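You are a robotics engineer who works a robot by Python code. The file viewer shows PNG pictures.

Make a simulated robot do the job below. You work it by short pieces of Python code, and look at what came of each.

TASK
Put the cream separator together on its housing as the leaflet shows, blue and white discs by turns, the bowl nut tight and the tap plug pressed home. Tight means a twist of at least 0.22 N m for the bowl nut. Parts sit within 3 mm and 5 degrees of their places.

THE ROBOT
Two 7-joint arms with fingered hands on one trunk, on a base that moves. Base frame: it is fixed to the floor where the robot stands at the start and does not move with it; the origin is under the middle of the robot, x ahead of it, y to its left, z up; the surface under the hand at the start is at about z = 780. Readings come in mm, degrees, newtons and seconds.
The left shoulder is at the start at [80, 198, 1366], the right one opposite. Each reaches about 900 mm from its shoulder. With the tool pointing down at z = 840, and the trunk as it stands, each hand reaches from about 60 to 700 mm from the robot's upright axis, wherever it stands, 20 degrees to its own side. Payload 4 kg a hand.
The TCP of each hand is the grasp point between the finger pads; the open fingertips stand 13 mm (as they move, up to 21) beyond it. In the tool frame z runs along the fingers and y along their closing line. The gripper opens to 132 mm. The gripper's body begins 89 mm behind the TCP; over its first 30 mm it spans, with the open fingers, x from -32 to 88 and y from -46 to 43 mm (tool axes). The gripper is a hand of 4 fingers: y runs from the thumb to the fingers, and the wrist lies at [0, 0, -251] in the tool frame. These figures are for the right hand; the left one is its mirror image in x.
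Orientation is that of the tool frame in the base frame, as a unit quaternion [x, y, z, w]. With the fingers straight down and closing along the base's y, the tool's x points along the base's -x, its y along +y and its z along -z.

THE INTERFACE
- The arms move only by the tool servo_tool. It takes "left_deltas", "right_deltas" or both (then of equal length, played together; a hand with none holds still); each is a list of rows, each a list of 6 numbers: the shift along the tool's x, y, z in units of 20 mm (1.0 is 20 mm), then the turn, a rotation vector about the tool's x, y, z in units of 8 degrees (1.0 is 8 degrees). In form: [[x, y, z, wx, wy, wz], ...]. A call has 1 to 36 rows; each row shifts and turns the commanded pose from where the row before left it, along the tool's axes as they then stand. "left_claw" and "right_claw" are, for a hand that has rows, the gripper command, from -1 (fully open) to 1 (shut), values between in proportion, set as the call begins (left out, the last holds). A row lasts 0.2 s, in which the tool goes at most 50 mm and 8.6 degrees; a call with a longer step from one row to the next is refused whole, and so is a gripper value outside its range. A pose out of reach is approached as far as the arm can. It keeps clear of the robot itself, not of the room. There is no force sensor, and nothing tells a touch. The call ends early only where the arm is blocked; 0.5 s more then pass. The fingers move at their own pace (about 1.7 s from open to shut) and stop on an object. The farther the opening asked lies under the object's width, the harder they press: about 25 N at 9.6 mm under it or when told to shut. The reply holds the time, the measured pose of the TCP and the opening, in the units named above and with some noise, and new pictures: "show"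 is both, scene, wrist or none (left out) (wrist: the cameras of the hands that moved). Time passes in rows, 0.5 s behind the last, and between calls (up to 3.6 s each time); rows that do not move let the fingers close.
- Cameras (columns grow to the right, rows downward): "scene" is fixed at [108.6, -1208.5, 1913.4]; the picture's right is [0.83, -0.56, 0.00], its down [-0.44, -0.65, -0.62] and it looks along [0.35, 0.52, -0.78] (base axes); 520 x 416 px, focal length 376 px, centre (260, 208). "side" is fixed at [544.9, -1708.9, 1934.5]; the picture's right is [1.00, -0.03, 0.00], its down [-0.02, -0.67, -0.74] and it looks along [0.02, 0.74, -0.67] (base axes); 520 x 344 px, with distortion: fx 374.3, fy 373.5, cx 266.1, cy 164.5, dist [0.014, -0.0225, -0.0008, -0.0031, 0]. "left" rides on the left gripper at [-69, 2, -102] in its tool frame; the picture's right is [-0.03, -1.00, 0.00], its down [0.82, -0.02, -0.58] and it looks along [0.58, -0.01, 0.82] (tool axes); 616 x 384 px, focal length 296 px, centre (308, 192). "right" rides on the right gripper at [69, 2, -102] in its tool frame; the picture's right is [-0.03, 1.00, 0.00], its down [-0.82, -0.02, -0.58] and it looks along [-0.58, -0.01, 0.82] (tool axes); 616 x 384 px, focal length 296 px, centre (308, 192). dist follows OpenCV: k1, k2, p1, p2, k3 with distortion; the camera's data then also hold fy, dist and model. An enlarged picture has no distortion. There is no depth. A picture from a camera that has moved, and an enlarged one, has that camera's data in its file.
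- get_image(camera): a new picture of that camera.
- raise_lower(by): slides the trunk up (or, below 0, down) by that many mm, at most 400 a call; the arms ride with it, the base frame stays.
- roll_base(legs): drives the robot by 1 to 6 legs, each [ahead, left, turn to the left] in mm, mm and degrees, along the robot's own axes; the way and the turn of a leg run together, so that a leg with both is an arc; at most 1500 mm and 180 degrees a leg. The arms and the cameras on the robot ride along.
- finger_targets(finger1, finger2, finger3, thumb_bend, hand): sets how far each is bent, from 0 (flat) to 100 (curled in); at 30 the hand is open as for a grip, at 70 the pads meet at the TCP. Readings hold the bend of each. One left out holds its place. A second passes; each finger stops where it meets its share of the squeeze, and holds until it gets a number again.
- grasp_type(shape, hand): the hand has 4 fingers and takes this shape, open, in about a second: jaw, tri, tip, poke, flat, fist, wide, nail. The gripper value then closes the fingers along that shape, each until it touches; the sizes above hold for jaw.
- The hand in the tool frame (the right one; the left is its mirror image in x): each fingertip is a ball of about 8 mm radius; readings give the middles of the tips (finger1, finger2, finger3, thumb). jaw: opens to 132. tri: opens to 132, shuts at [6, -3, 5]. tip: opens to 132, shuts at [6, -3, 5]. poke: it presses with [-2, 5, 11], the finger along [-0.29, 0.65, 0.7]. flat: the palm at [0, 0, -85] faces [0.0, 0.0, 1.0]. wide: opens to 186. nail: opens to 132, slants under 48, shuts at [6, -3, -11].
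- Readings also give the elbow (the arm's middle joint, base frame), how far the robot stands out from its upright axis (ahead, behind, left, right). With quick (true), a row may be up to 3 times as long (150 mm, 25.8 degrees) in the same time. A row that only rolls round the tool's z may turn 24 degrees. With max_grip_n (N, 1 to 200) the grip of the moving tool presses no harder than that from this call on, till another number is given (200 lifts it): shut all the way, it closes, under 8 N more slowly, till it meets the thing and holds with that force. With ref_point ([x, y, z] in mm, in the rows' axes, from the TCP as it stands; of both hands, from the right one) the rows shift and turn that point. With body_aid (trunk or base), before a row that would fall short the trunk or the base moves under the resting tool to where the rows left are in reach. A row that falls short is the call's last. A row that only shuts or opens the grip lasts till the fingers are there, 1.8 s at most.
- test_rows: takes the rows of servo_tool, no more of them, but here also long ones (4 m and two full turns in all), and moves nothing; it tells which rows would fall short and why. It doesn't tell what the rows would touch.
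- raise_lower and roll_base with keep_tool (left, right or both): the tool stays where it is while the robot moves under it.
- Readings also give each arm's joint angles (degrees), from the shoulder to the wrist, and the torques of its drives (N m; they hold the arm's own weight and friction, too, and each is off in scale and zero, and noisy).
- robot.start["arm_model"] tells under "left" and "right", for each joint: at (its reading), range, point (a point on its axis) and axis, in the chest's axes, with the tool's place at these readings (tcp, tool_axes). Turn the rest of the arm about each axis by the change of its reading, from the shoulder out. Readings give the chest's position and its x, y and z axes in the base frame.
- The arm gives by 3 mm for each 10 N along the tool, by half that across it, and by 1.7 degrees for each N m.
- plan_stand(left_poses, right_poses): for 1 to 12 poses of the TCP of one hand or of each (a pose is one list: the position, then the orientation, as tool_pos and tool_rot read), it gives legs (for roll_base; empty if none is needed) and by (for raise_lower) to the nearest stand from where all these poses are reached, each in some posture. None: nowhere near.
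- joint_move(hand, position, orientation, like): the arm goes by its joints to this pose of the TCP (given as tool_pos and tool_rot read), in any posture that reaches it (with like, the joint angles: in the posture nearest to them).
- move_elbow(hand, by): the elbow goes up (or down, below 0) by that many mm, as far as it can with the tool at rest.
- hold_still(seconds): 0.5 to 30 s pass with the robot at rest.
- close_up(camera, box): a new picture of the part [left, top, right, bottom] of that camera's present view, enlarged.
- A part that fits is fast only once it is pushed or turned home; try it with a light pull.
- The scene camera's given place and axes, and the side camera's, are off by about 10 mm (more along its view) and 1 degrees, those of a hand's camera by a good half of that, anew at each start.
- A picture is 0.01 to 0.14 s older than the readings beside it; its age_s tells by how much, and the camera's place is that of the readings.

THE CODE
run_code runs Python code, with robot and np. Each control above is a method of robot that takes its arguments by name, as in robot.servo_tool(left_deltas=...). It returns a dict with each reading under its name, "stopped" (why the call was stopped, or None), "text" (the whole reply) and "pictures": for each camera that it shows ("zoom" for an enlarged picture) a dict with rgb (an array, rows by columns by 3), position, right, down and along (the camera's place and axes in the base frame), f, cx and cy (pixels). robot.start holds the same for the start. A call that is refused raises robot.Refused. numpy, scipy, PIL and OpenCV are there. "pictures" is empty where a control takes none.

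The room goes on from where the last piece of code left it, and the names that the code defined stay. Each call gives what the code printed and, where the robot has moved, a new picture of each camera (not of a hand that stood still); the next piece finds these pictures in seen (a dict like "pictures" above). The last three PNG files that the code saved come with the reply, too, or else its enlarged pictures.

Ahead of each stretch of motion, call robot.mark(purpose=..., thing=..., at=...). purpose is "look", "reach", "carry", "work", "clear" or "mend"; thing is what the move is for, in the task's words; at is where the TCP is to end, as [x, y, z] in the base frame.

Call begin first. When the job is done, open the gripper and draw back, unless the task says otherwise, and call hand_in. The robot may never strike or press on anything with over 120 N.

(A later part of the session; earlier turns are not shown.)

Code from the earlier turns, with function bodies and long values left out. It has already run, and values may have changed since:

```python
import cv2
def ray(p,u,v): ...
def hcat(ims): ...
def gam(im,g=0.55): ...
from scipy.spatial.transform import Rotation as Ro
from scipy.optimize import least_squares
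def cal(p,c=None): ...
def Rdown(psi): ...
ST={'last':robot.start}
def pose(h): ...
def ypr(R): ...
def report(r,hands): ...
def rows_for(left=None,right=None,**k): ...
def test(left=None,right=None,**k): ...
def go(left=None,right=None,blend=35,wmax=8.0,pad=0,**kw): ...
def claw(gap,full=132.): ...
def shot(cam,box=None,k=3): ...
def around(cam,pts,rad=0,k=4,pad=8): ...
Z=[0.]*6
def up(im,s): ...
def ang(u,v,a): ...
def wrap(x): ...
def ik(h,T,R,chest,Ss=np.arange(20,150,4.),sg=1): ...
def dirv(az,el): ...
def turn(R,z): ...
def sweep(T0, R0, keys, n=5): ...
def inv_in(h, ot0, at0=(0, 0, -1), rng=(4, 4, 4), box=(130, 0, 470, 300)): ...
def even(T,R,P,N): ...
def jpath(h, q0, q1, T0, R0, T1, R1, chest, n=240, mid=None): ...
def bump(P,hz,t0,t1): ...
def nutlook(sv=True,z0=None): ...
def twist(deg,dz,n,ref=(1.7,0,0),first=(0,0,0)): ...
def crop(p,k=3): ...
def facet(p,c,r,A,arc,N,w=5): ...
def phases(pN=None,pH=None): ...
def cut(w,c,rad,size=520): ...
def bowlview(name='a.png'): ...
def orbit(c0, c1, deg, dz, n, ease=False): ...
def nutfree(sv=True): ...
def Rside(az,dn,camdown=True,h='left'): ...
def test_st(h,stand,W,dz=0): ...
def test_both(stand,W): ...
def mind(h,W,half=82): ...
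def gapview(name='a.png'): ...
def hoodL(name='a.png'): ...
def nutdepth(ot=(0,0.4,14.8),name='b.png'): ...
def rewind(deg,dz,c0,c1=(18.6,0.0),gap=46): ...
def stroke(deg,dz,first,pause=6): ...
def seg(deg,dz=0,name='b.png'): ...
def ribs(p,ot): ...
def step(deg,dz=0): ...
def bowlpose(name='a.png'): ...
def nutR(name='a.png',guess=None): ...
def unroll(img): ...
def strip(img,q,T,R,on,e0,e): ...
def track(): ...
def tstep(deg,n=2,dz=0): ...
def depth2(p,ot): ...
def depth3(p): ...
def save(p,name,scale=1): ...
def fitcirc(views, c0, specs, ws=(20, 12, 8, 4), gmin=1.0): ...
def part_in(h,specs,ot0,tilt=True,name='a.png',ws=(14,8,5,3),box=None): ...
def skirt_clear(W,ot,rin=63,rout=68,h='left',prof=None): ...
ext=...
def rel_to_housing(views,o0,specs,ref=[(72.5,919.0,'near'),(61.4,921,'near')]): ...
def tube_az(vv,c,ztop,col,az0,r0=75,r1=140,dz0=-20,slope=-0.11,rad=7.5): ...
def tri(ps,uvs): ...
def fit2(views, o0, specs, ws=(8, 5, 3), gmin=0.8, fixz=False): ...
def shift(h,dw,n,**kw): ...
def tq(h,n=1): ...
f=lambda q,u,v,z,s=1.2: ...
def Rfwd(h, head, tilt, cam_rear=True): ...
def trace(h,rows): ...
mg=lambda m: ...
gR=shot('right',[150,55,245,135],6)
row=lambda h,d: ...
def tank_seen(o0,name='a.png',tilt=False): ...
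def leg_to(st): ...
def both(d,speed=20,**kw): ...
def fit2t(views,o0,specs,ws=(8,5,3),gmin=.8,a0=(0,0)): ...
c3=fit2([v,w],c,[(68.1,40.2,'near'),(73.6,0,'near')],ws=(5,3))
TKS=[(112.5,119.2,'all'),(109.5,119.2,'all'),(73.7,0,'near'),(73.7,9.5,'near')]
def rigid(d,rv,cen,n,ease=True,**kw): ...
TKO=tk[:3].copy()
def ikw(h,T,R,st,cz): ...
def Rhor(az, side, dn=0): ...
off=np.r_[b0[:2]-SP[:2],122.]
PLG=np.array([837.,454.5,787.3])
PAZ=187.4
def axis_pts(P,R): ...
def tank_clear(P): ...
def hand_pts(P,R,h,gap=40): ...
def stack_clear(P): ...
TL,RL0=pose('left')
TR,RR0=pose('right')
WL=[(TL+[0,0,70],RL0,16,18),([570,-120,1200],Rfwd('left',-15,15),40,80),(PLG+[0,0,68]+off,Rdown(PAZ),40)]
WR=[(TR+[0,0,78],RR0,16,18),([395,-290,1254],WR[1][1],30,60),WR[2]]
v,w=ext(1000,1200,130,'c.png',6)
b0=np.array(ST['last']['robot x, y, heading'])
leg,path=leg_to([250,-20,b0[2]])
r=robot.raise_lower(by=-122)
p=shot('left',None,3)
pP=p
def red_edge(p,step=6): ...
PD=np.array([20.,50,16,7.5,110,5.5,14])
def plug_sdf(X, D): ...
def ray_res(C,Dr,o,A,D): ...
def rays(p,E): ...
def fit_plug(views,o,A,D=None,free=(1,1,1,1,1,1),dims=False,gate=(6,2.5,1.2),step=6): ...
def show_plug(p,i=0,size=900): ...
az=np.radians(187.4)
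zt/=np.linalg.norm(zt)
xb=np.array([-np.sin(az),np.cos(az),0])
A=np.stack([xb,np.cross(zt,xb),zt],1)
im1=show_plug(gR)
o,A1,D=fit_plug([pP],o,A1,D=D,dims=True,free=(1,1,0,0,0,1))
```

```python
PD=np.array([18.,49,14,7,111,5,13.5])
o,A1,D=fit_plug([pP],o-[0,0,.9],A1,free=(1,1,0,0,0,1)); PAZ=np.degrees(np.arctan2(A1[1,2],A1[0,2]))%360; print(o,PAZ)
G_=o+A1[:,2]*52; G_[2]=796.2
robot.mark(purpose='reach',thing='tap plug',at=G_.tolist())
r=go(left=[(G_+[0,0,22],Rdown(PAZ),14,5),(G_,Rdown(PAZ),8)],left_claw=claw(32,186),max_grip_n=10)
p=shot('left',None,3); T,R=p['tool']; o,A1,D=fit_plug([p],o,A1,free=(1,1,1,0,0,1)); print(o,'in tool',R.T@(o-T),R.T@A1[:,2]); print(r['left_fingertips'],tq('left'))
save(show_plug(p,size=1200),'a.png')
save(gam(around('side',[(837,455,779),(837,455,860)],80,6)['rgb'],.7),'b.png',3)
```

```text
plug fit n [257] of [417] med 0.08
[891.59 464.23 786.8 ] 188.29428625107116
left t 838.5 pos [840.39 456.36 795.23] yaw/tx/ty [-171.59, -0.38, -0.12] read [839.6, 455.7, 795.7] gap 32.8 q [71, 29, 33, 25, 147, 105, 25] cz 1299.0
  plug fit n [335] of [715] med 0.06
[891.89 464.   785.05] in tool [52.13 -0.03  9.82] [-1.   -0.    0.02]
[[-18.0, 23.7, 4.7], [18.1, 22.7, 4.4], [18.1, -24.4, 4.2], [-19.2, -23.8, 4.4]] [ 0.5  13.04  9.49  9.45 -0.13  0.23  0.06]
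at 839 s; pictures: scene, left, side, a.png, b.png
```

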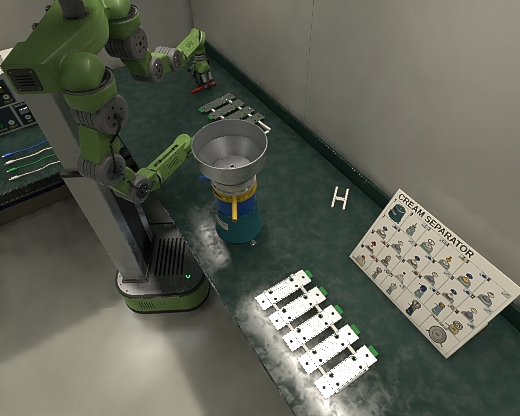

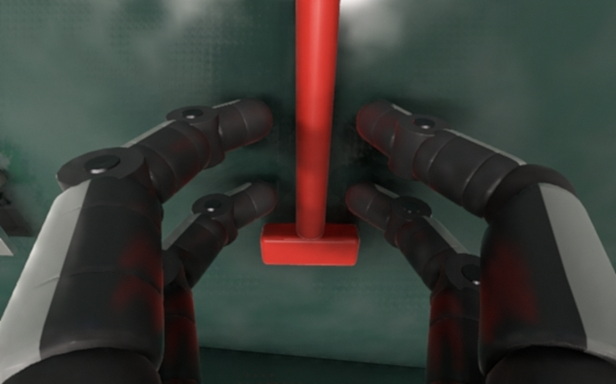

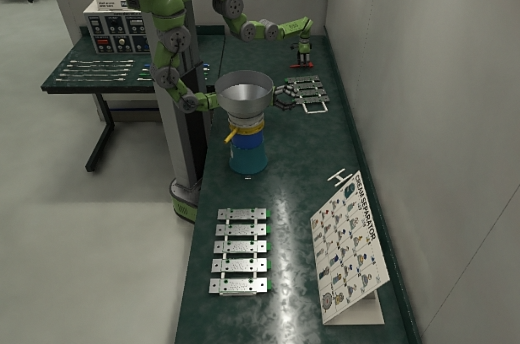

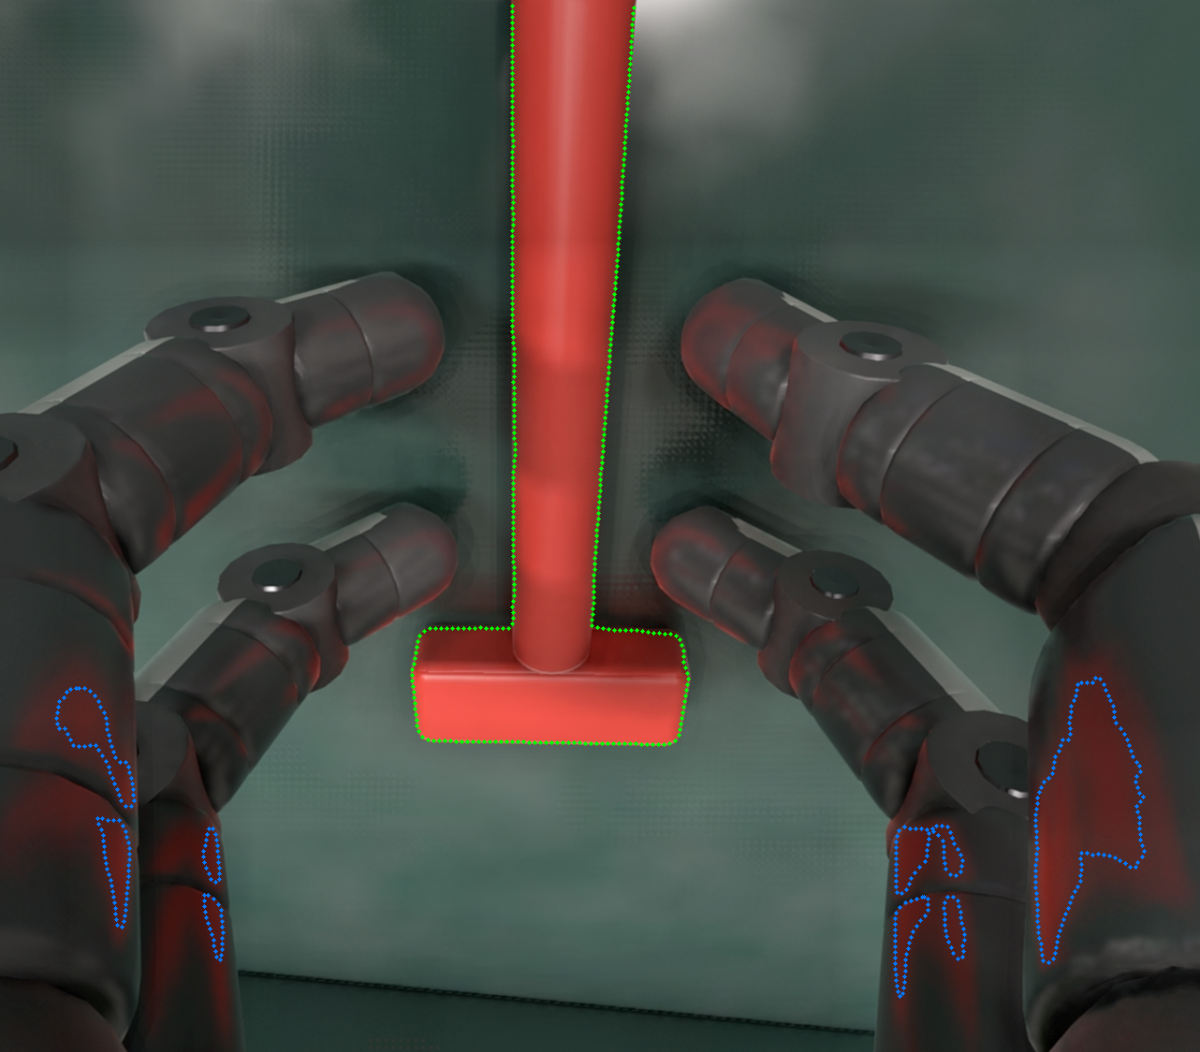

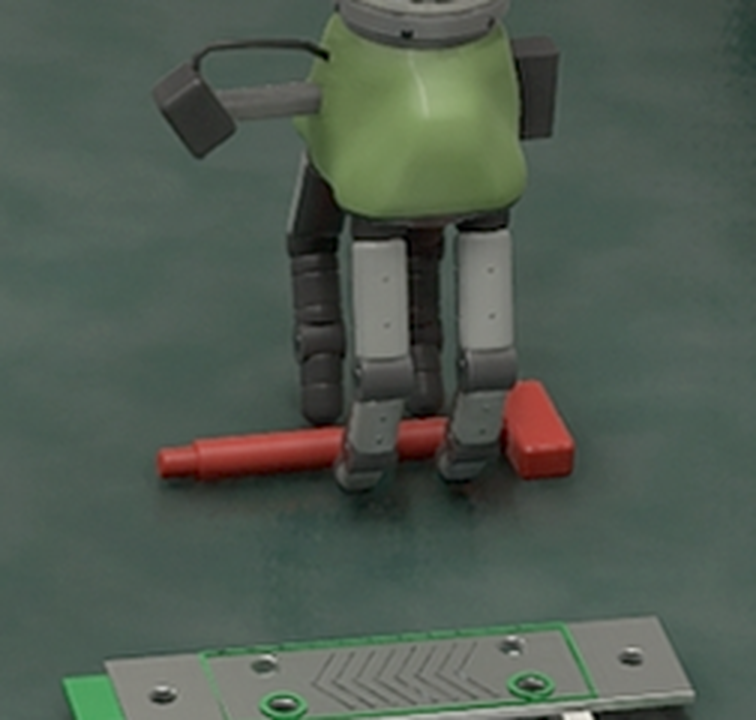

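```python
r=robot.servo_tool(left_deltas=[Z]*3,left_claw=claw(2,186)); report(r,['left']); print(r['left_fingertips'])
p=shot('left',None,3); T,R=p['tool']; o,A1,D=fit_plug([p],o,A1,free=(1,1,1,0,0,1)); print(o,'in tool',R.T@(o-T),R.T@A1[:,2]); oP,AP=R.T@(o-T),R.T@A1
robot.mark(purpose='carry',thing='tap plug',at=(G_+[0,0,24]).tolist())
r=shift('left',[0,0,24],3); print(r['left_fingertips'])
p=shot('left',None,3); T,R=p['tool']; o,A1,D=fit_plug([p],T+R@oP,R@AP); oP,AP=R.T@(o-T),R.T@A1; print(o,'in tool',oP,AP.round(3))
save(show_plug(p,size=1200),'a.png')
save(gam(around('side',[(837,455,779),(837,455,860)],80,6)['rgb'],.7),'b.png',3)
```

```text
left t 840.5 pos [839.97 456.49 794.92] yaw/tx/ty [-171.62, -0.4, -0.08] read [839.1, 455.7, 795.4] gap 10.9 q [71, 29, 33, 25, 147, 105, 25] cz 1299.0
[[-17.9, 10.8, 4.7], [17.9, 13.3, 5.5], [18.1, -11.2, 5.0], [-19.6, -12.7, 4.4]]
  plug fit n [296] of [686] med 0.07
[892.69 461.53 784.65] in tool [52.97  2.69  9.9 ] [-1.   -0.05  0.02]
left t 841.6 pos [839.55 456.53 819.94] yaw/tx/ty [-171.62, -0.29, -0.06] read [839.4, 457.3, 819.8] gap 10.8 q [71, 27, 37, 26, 144, 110, 23] cz 1299.0
[[-17.9, 10.8, 4.7], [17.9, 13.3, 5.5], [18.1, -11.2, 5.0], [-19.6, -12.7, 4.4]]
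  plug fit n [289] of [428] med 0.08
[891.55 461.42 810.56] in tool [52.21  2.74  9.11] [[-0.05 -0.05 -1.  ]
 [ 1.    0.   -0.05]
 [ 0.   -1.    0.05]]
at 842 s; pictures: scene, left, side, a.png, b.png
```

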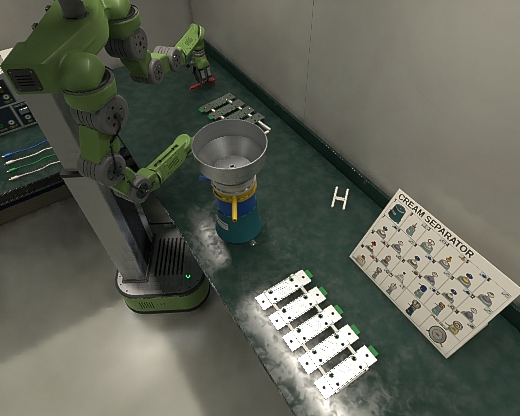

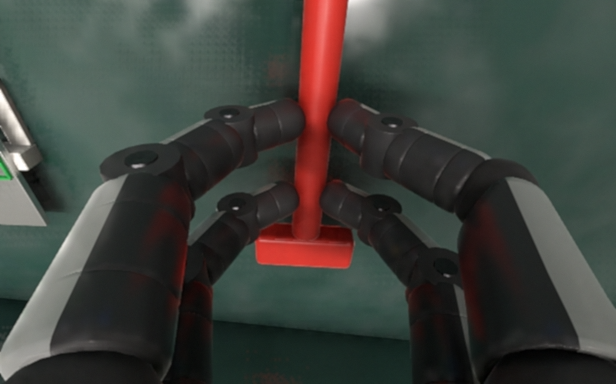

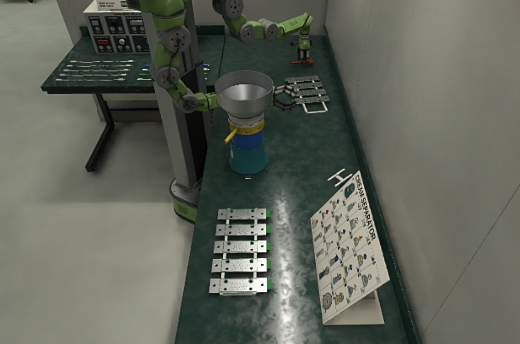

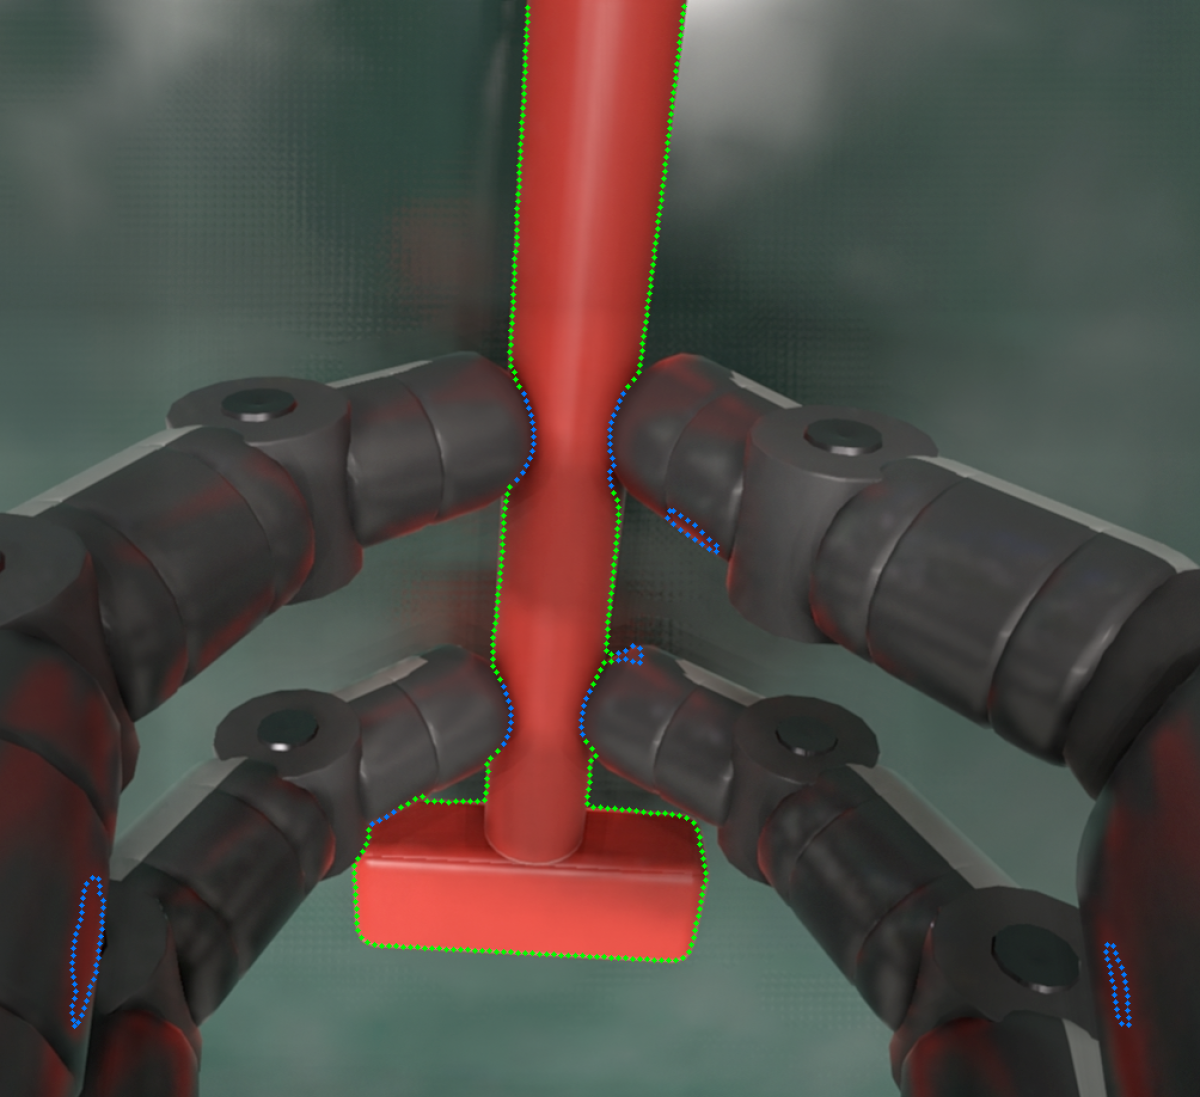

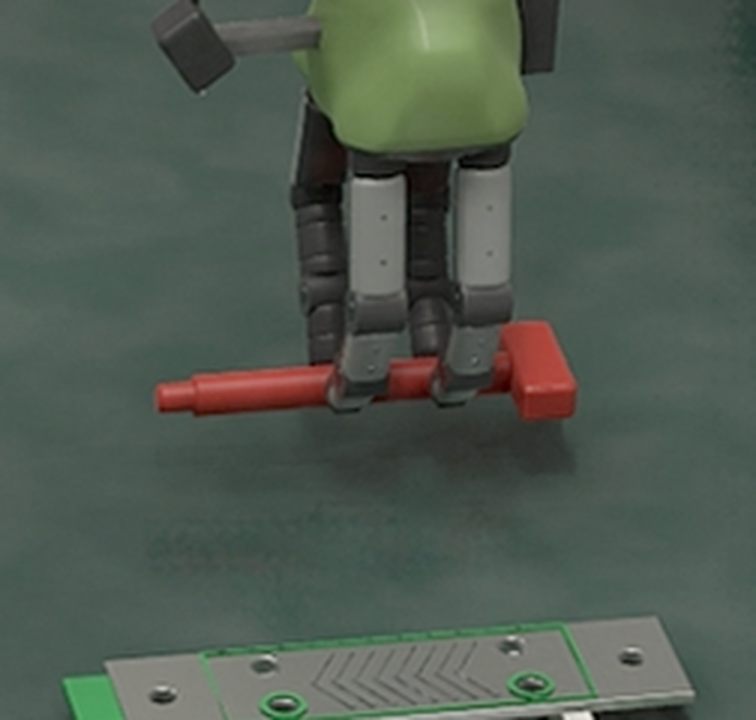

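```python
TR,RR0=pose('right'); Ad=RR0*[-1,-1,1]; hd=TR+RR0[:,2]*58
RLd=Ad@AP.T; TLd=hd-RLd@oP; print(TLd,ypr(RLd))
WL=[([840,440,880],Rdown(185),12,40),([850,230,925],Rdown(118),26,80),([858,0,942],Rdown(48),26,80),(TLd,RLd,22)]
rows,N=rows_for(WL,None,blend=35,wmax=8.0); PL,RLs=trace('left',rows['left_deltas'])
def plug_pts(T,R): return T+(oP+np.array([(x,0,0) for x in (-25,0,25)]+[(0,0,z) for z in (-9,60,135)])@AP.T)@R.T
HR=hand_pts(TR,RR0,'right')
print(N,[int(min(np.linalg.norm(a_-b2) for a_ in np.vstack([hand_pts(PL[i],RLs[i],'left',14),plug_pts(PL[i],RLs[i])]) for b2 in HR)) for i in range(len(PL))])
robot.mark(purpose='carry',thing='tap plug',at=TLd.tolist())
if test(left=WL): r=go(left=WL)
print(r['left_fingertips'])
p=shot('left',None,3); T,R=p['tool']; o,A1,D=fit_plug([p],T+R@oP,R@AP); oP,AP=R.T@(o-T),R.T@A1; print(o,'in left tool',oP,AP[:,2].round(3)); im1=show_plug(p)
p2=shot('right',None,3); T,R=p2['tool']; o2,A2,D=fit_plug([p2],o,A1); print(o2,'in right tool',R.T@(o2-T),(R.T@A2).round(3)); print('left cam says',R.T@(o-T),(R.T@A1).round(3))
save(hcat([im1,show_plug(p2)]),'a.png')
v=around('side',[hd,TLd+[80,0,0]],70,6); w=around('scene',[hd,TLd+[80,0,0]],70,6); save(hcat([up(gam(v['rgb'],.75),2),up(gam(w['rgb'],.75),2)]),'c.png')
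```

```text
[ 829.41 -181.22  943.55] (np.float64(-12.101238268117182), np.float64(2.406605266974748), np.float64(-0.12042289584585046))
33 [527, 525, 522, 519, 515, 508, 502, 489, 470, 452, 428, 402, 378, 354, 331, 307, 283, 259, 237, 213, 190, 168, 147, 127, 109, 94, 81, 68, 58, 51, 47, 48, 53, 55]
33 rows: every row is in reach
left t 848.8 pos [ 827.17 -184.    944.27] yaw/tx/ty [-12.2, 2.67, -0.35] read [827.5, -182.3, 944.5] gap 11.0 q [-4, 5, 79, 22, 131, 130, -114] cz 1295.4
[[-17.9, 10.8, 4.7], [17.7, 12.1, 4.2], [18.1, -11.2, 5.0], [-19.0, -11.1, 4.0]]
  plug fit n [280] of [493] med 0.11
[ 777.01 -171.34  933.78] in left tool [52.14  1.73  8.06] [-1.   -0.04  0.08]
  plug fit n [116] of [117] med 0.4
[ 779.29 -169.88  936.16] in right tool [ 1.53 -3.8  58.64] [[-1.   -0.01 -0.08]
 [ 0.01 -1.   -0.06]
 [-0.08 -0.06  0.99]]
left cam says [ 3.55 -1.42 56.83] [[-1.   -0.02 -0.02]
 [ 0.02 -1.    0.03]
 [-0.02  0.03  1.  ]]
at 849 s; pictures: scene, left, side, a.png, c.png
```

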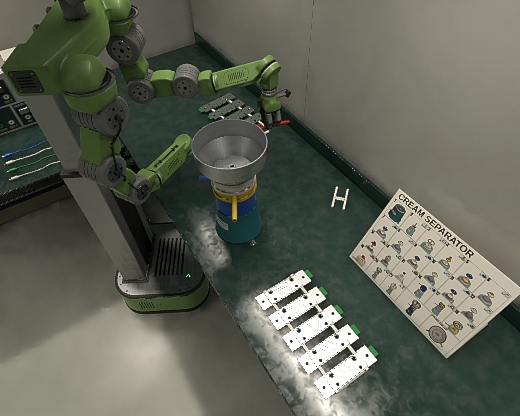

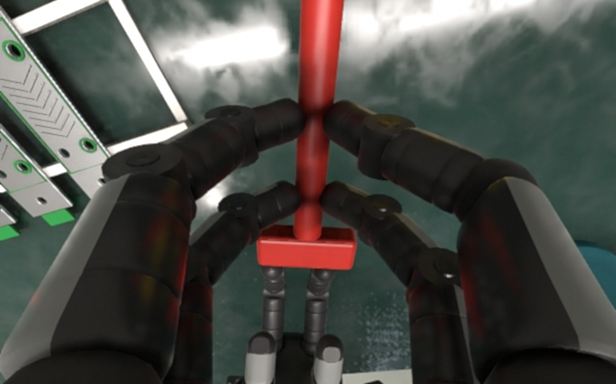

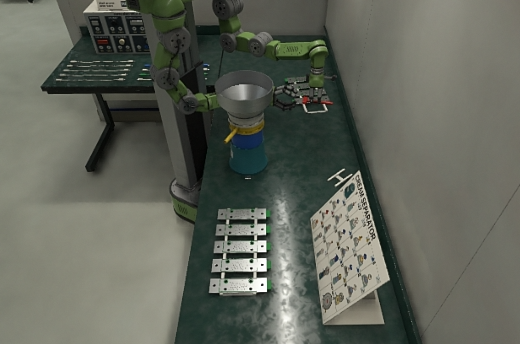

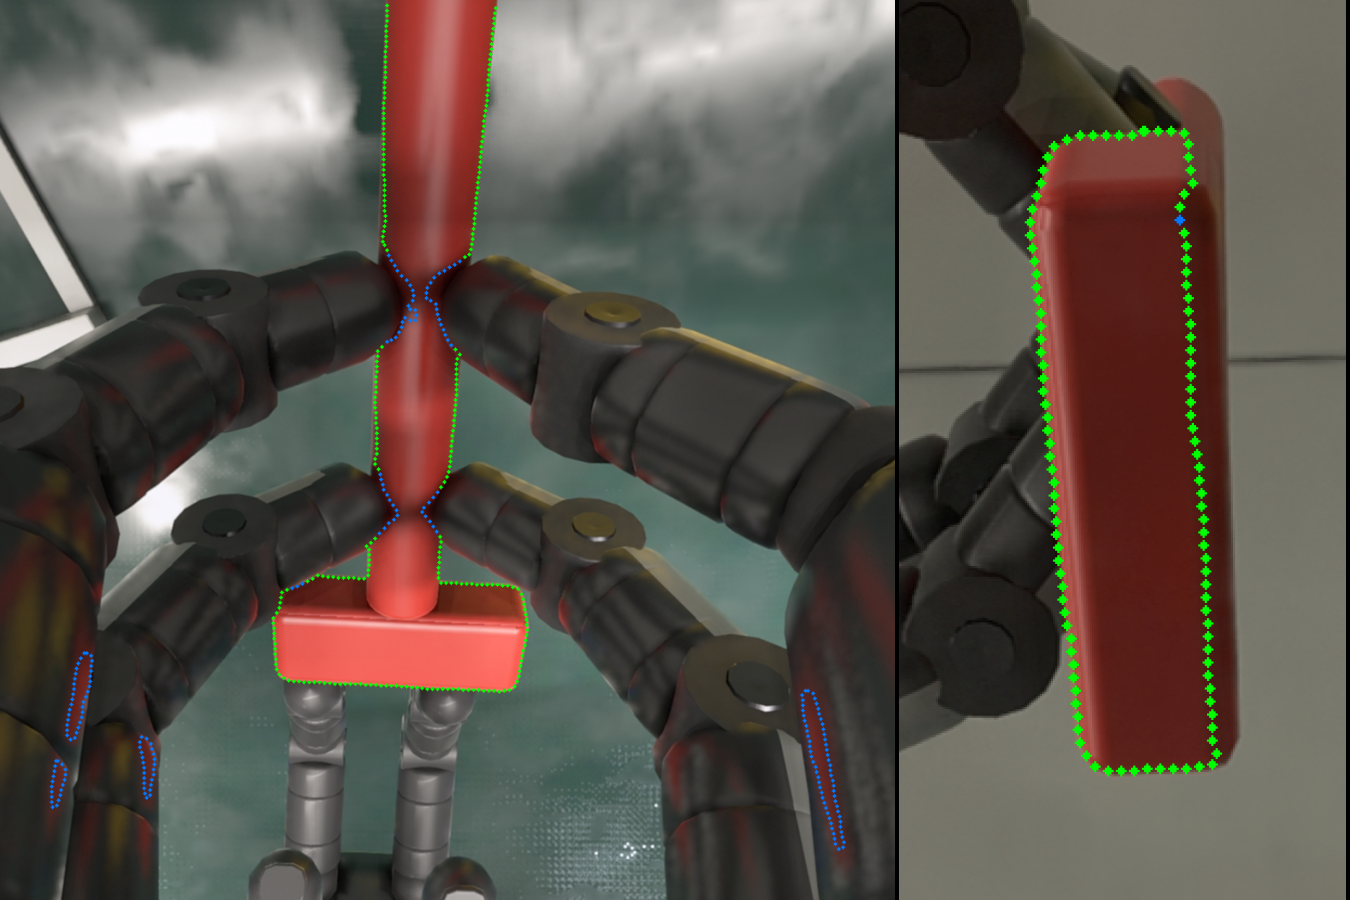

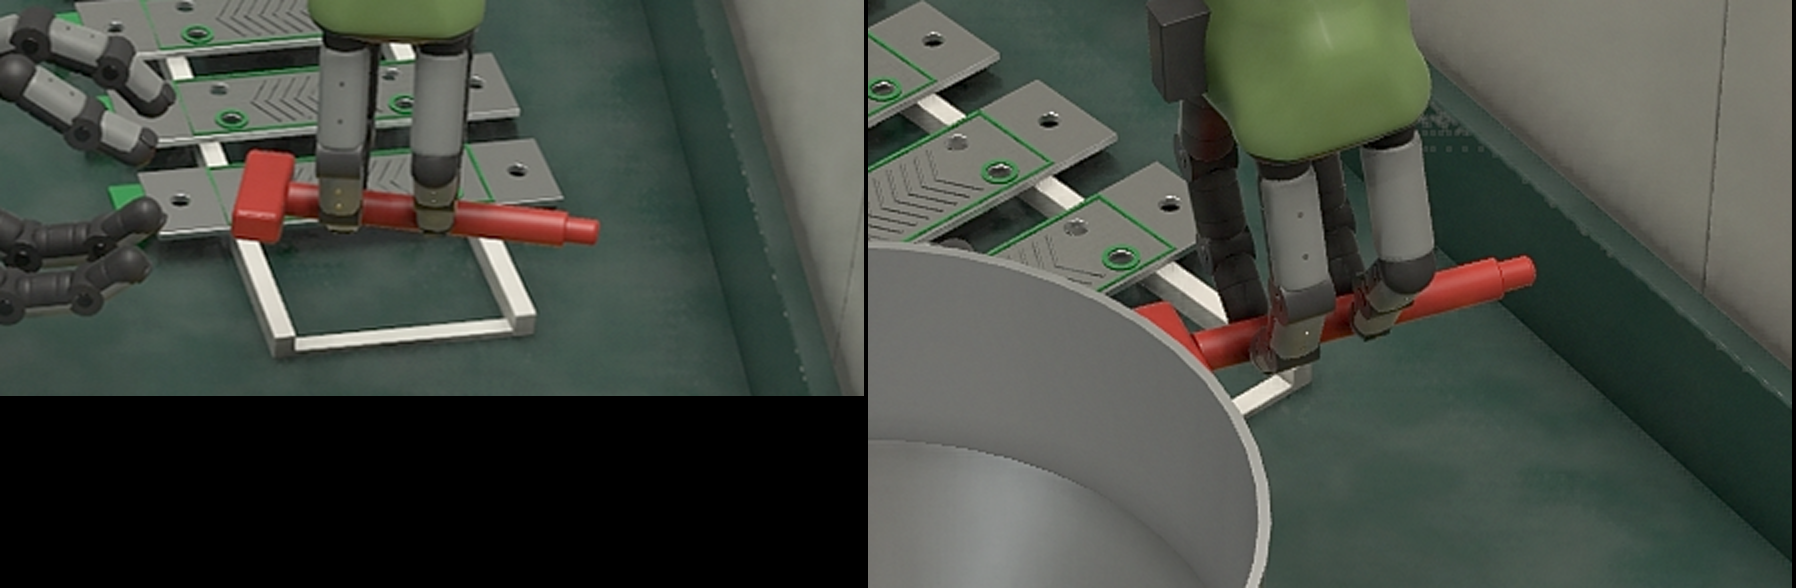

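```python
def red_edge(p,step=6):
    im=cv2.GaussianBlur(p['rgb'].astype(np.float32),(0,0),1.0); s=(im[...,0]-im[...,1])/(im[...,0]+im[...,1]+20)
    m=((s>.16)&(im[...,0]>48)&(im[...,1]-im[...,2]<25)).astype(np.uint8); m=cv2.morphologyEx(m,cv2.MORPH_OPEN,np.ones((5,5),np.uint8)); m=cv2.morphologyEx(m,cv2.MORPH_CLOSE,np.ones((5,5),np.uint8))
    cs,_=cv2.findContours(m,cv2.RETR_EXTERNAL,cv2.CHAIN_APPROX_NONE); H_,W_=m.shape
    E=np.vstack([c_[::step,0] for c_ in cs if cv2.contourArea(c_)>150]).astype(float)+.5
    return E[(E[:,0]>4)&(E[:,1]>4)&(E[:,0]<W_-4)&(E[:,1]<H_-4)]
T,R=p2['tool']
o3,A3,D3=fit_plug([v,w],o,A1,dims=True,step=3); print('fixed',R.T@(o3-T),(R.T@A3[:,2]).round(3),D3.round(1)); im0=show_plug(v)
o2,A2,D=fit_plug([p2],o,A1); print('right',R.T@(o2-T),(R.T@A2[:,2]).round(3),(R.T@A2[:,0]).round(3)); im2=show_plug(p2)
o4,A4,D=fit_plug([p],o,A1); print('left',R.T@(o4-T),(R.T@A4[:,2]).round(3),(R.T@A4[:,0]).round(3))
o5,A5,D=fit_plug([p,p2,v,w],o,A1,step=4); print('all',R.T@(o5-T),(R.T@A5[:,2]).round(3),(R.T@A5[:,0]).round(3))
save(hcat([im0,im2]),'a.png'); print(ST['last']['right_fingertips'])
```

```text
plug fit n [115, 72] of [133, 103] med 0.22
fixed [ 3.92 -2.7  57.6 ] [-0.03  0.    1.  ] [ 18.9  48.8  14.9   6.7 113.2   5.2  12.4]
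  plug fit n [115] of [137] med 0.1
right [ 2.07 -2.41 55.75] [-0.02 -0.01  1.  ] [-1.    0.01 -0.02]
  plug fit n [286] of [729] med 0.13
left [ 3.43 -2.23 57.55] [-0.02  0.03  1.  ] [-1.    0.02 -0.02]
  plug fit n [434, 147, 83, 51] of [1089, 206, 100, 78] med 0.13
all [ 3.39 -2.49 57.69] [-0.02 -0.01  1.  ] [-1.    0.01 -0.02]
[[18.3, 27.7, 5.3], [-18.1, 28.5, 4.6], [-18.0, -27.2, 5.1], [18.6, -28.4, 4.6]]
at 849 s; pictures: a.png
```

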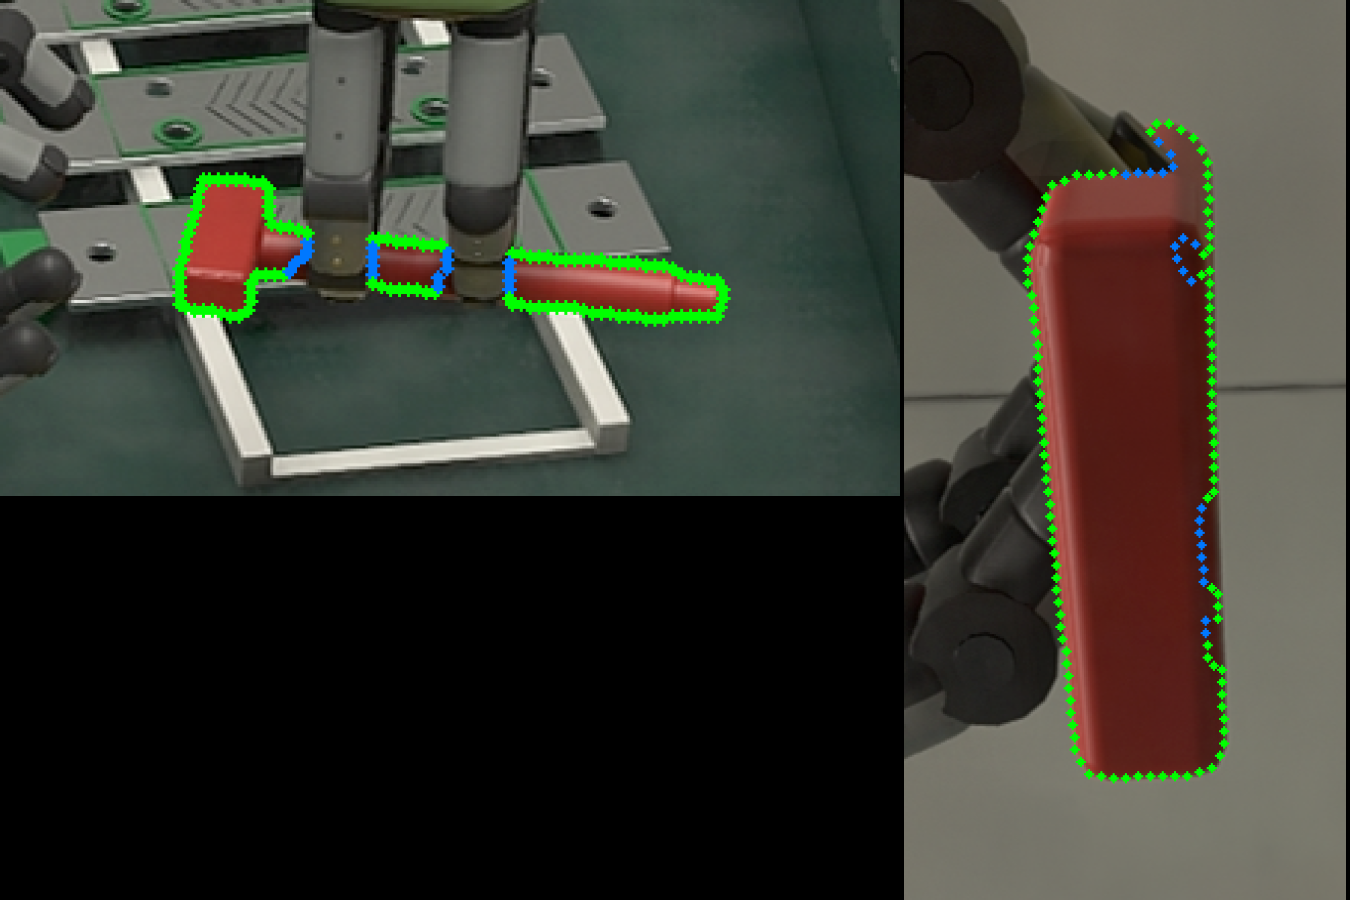

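```python
PD=np.array([18.,49,14,7,112.5,5,13])
robot.mark(purpose='reach',thing='tap plug',at=(o5-R[:,2]*4.5).tolist())
Rn=R@Ro.from_euler('y',-1.1,degrees=True).as_matrix(); Tn=T+R@np.array([3.2,-2.4,57.4])-Rn[:,2]*4.5
r=go(right=[(Tn-Rn[:,2]*22,Rn,12,5),(Tn,Rn,9)],right_claw=claw(34),max_grip_n=20)
p2=shot('right',None,3); p=shot('left',None,3); T,R=p2['tool']
v=around('side',[hd,TLd+[80,0,0]],70,6); save(gam(v['rgb'],.75),'c.png',3)
o2,A2,D=fit_plug([p2],o5,A5); print('right',R.T@(o2-T),(R.T@A2[:,2]).round(3),(R.T@A2[:,0]).round(3)); im2=show_plug(p2)
o4,A4,D=fit_plug([p,v],o5,A5); print('left+side',R.T@(o4-T),(R.T@A4[:,2]).round(3),(R.T@A4[:,0]).round(3))
save(hcat([show_plug(p),im2]),'a.png'); print(r['right_fingertips'])
```

```text
right t 850.5 pos [ 773.91 -170.55  933.24] yaw/tx/ty [76.09, 76.09, -13.91] read [772.7, -169.1, 933.5] gap 33.9 q [-53, -17, 35, 70, 76, 41, 84] cz 1295.4
  plug fit n [125] of [217] med 0.1
right [-1.93 -0.45  3.23] [ 0.01 -0.    1.  ] [-1.    0.01  0.01]
  plug fit n [286, 48] of [739, 67] med 0.13
left+side [-1.21 -2.    3.96] [0.01 0.01 1.  ] [-1.    0.01  0.01]
[[17.7, 24.1, 4.7], [-17.9, 22.8, 5.2], [-17.5, -24.0, 5.9], [18.9, -25.0, 5.2]]
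at 851 s; pictures: scene, right, side, c.png, a.png
```

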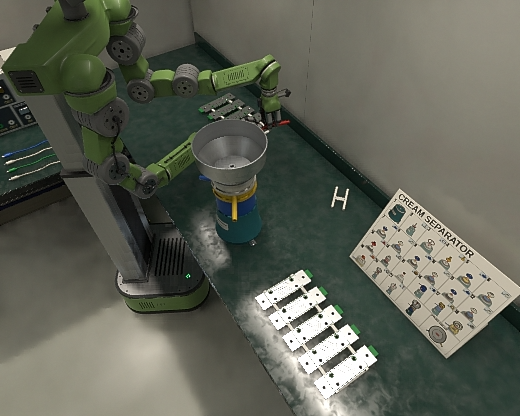

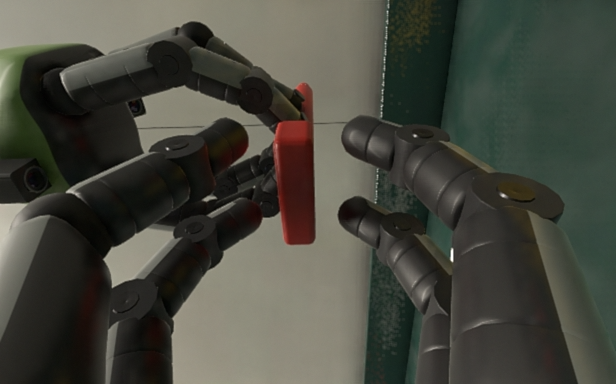

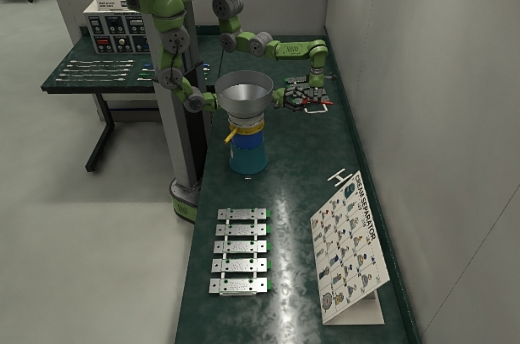

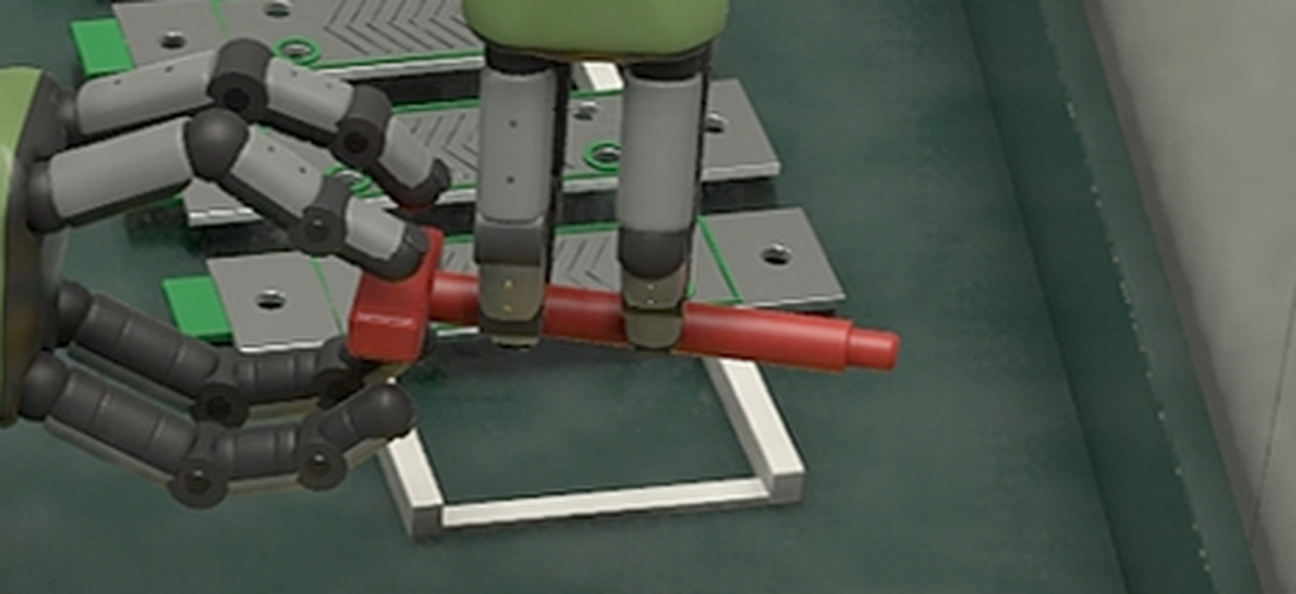

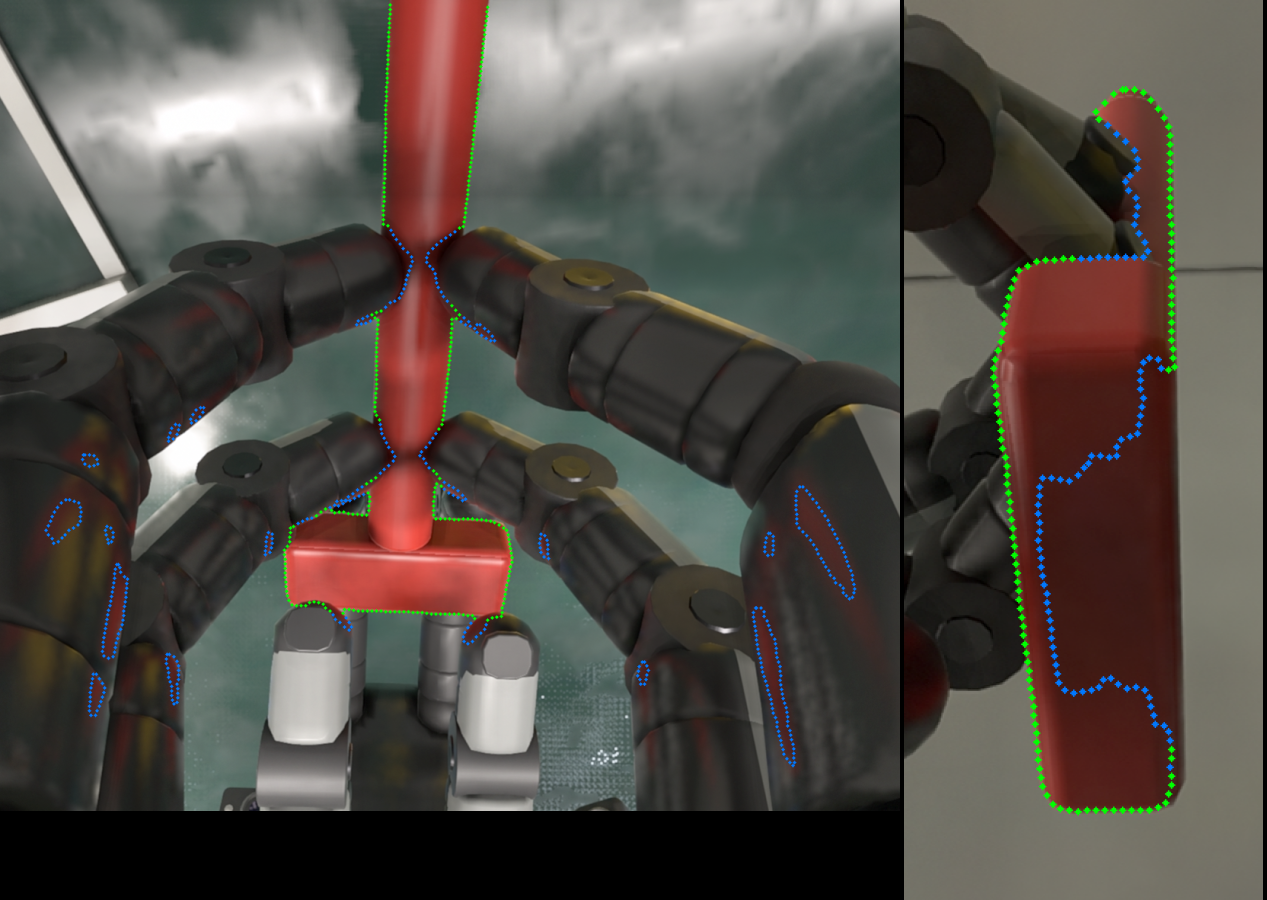

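```python
r=robot.servo_tool(right_deltas=[[-1.9/20,-0.7/20,-1.2/20,0,0,0]],max_grip_n=15)
r=robot.servo_tool(right_deltas=[Z]*3,right_claw=claw(0)); report(r,['right']); print(r['right_fingertips'],r['left_fingertips'])
p2=shot('right',None,3); p=shot('left',None,3); T,R=p2['tool']
v=around('side',[hd,TLd+[80,0,0]],70,6); save(gam(v['rgb'],.75),'c.png',3)
o2,A2,D=fit_plug([p2],o4,A4); print('right',R.T@(o2-T),(R.T@A2[:,2]).round(3),(R.T@A2[:,0]).round(3)); im2=show_plug(p2)
o4,A4,D=fit_plug([p,v],o4,A4); print('left+side',R.T@(o4-T),(R.T@A4[:,2]).round(3),(R.T@A4[:,0]).round(3))
save(hcat([show_plug(p),im2]),'a.png')
```

```text
right t 852.8 pos [ 773.73 -168.72  934.46] yaw/tx/ty [76.06, 76.06, -13.94] read [772.9, -168.2, 936.1] gap 9.4 q [-53, -17, 35, 70, 76, 41, 83] cz 1295.4
[[18.8, 12.6, 4.7], [-18.7, 11.2, 4.8], [-17.0, -12.1, 4.8], [18.9, -11.7, 5.5]] [[-18.0, 10.3, 5.4], [17.7, 12.1, 4.2], [18.1, -11.2, 5.0], [-19.0, -11.1, 4.0]]
  plug fit n [108] of [233] med 0.11
right [0.06 0.35 2.52] [0.01 0.01 1.  ] [-1.   -0.01  0.01]
  plug fit n [241, 47] of [648, 66] med 0.12
left+side [ 0.65 -1.42  3.77] [0.01 0.02 1.  ] [-1.   -0.03  0.01]
at 853 s; pictures: scene, right, side, c.png, a.png
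```

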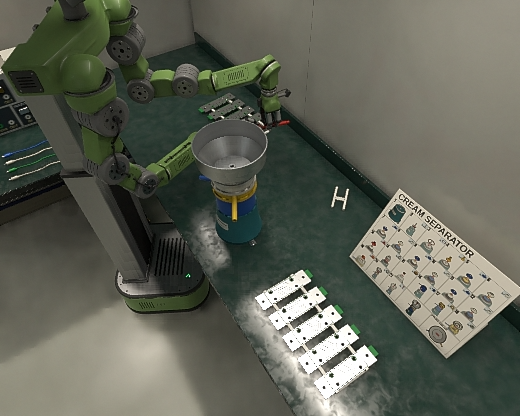

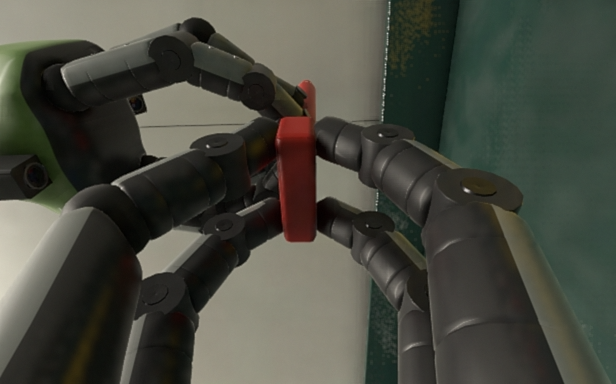

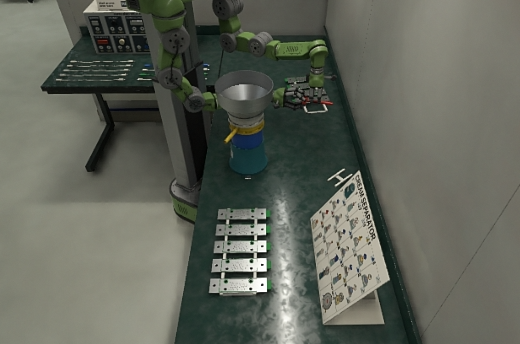

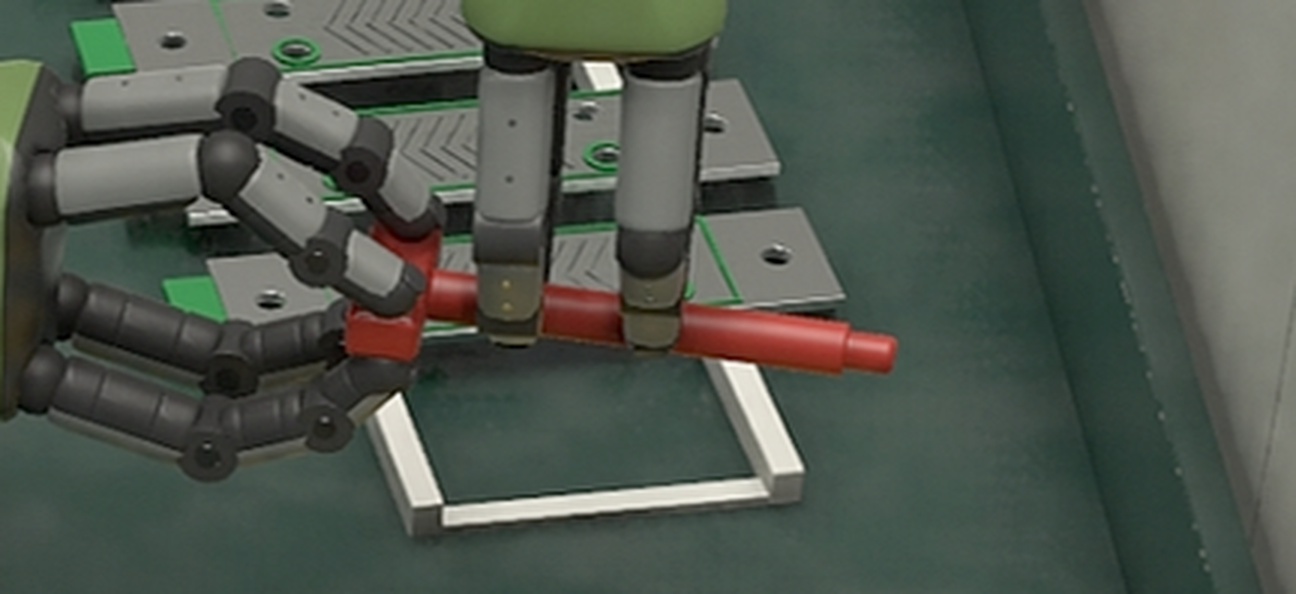

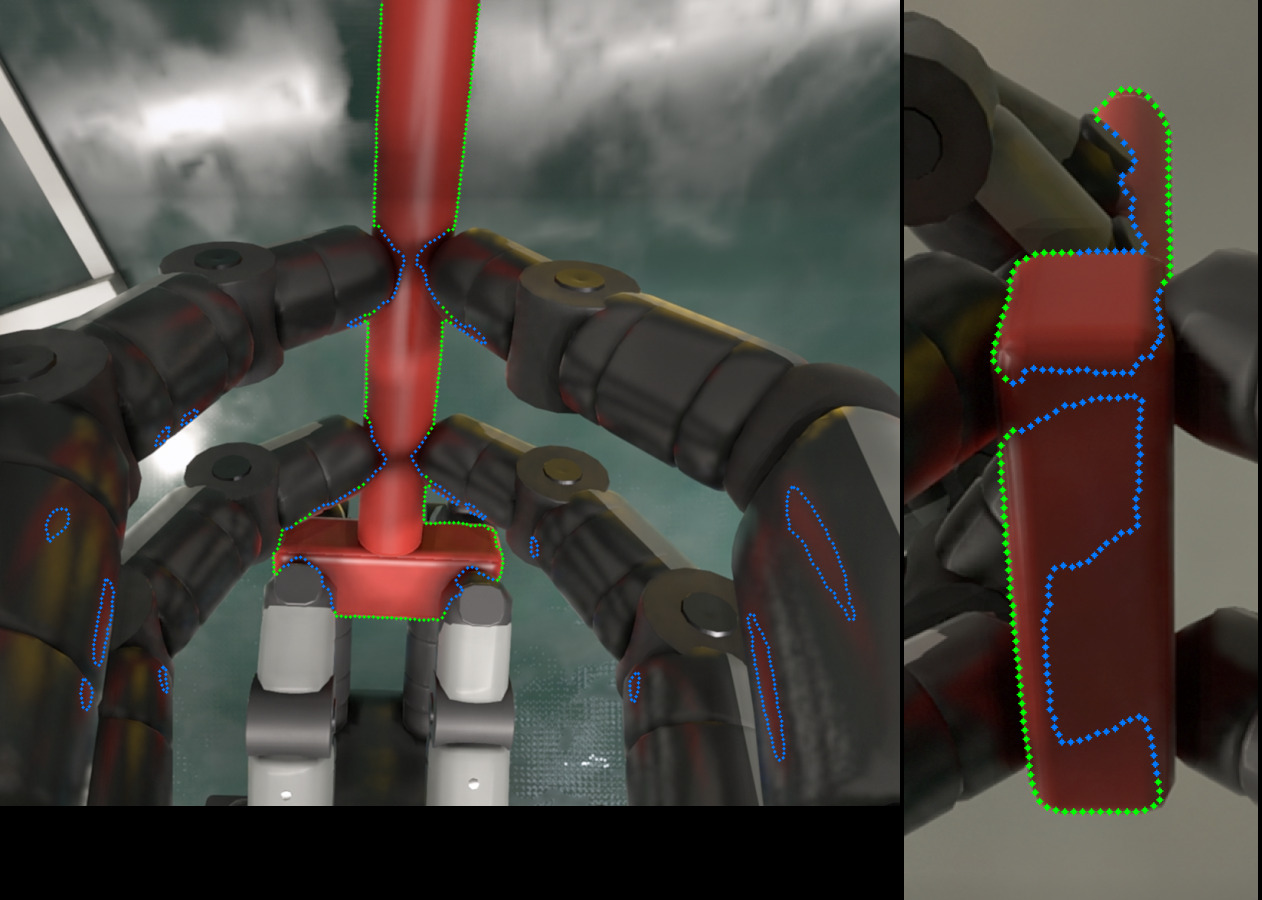

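```python
TL,RL0=pose('left')
robot.mark(purpose='clear',thing='tap plug',at=[800.,60.,1010.])
r=robot.servo_tool(left_deltas=[Z]*2,left_claw=claw(44,186)); report(r,['left'])
WL=[(TL+[0,0,45],RL0,14,20),([800,90,1000],Rdown(30)@Ro.from_euler('y',-12,degrees=True).as_matrix(),32)]
print(ypr(WL[1][1]),ikw('left',WL[1][0],WL[1][1],ST['last']['robot x, y, heading'],1296))
if r['left_finger_gap']>28 and test(left=WL): r=go(left=WL)
p2=shot('right',None,3); T,R=p2['tool']; v=around('side',[hd,TLd+[80,0,0]],70,6); w=around('scene',[hd,TLd+[80,0,0]],70,6)
o2,A2,D=fit_plug([p2],o2,A2); print('right',R.T@(o2-T),(R.T@A2[:,2]).round(3),(R.T@A2[:,0]).round(3)); im2=show_plug(p2)
o4,A4,D=fit_plug([v,w],o2,A2,step=3); print('fixed',R.T@(o4-T),(R.T@A4[:,2]).round(3),(R.T@A4[:,0]).round(3))
save(hcat([show_plug(v),im2]),'a.png'); print(r['right_fingertips'])
oQ,AQ=R.T@(o2-T),R.T@A2
```

```text
left t 854.4 pos [ 827.58 -183.01  945.16] yaw/tx/ty [-12.13, 2.64, -0.13] read [827.8, -182.0, 944.7] gap 43.9 q [-4, 5, 79, 22, 131, 130, -114] cz 1295.4
(np.float64(29.999999999999996), np.float64(10.373068610265111), np.float64(5.96701169086023)) (1.0, [24, -34, 94, 64, 109, 152, -120], 1104)
13 rows: every row is in reach
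left t 857.6 pos [800.48  89.34 999.61] yaw/tx/ty [30.05, 10.24, 5.9] read [799.6, 90.2, 999.2] gap 43.8 q [24, -35, 96, 64, 106, 155, -124] cz 1287.9
  plug fit n [118] of [217] med 0.12
right [0.12 0.43 2.44] [0.01 0.02 1.  ] [-1.   -0.02  0.01]
  plug fit n [125, 120] of [145, 133] med 0.21
fixed [-1.3   0.12  4.21] [0.03 0.01 1.  ] [-1.   -0.01  0.03]
[[18.8, 12.6, 4.7], [-18.7, 11.2, 4.8], [-17.0, -12.1, 4.8], [18.9, -11.7, 5.5]]
at 858 s; pictures: scene, left, side, a.png
```

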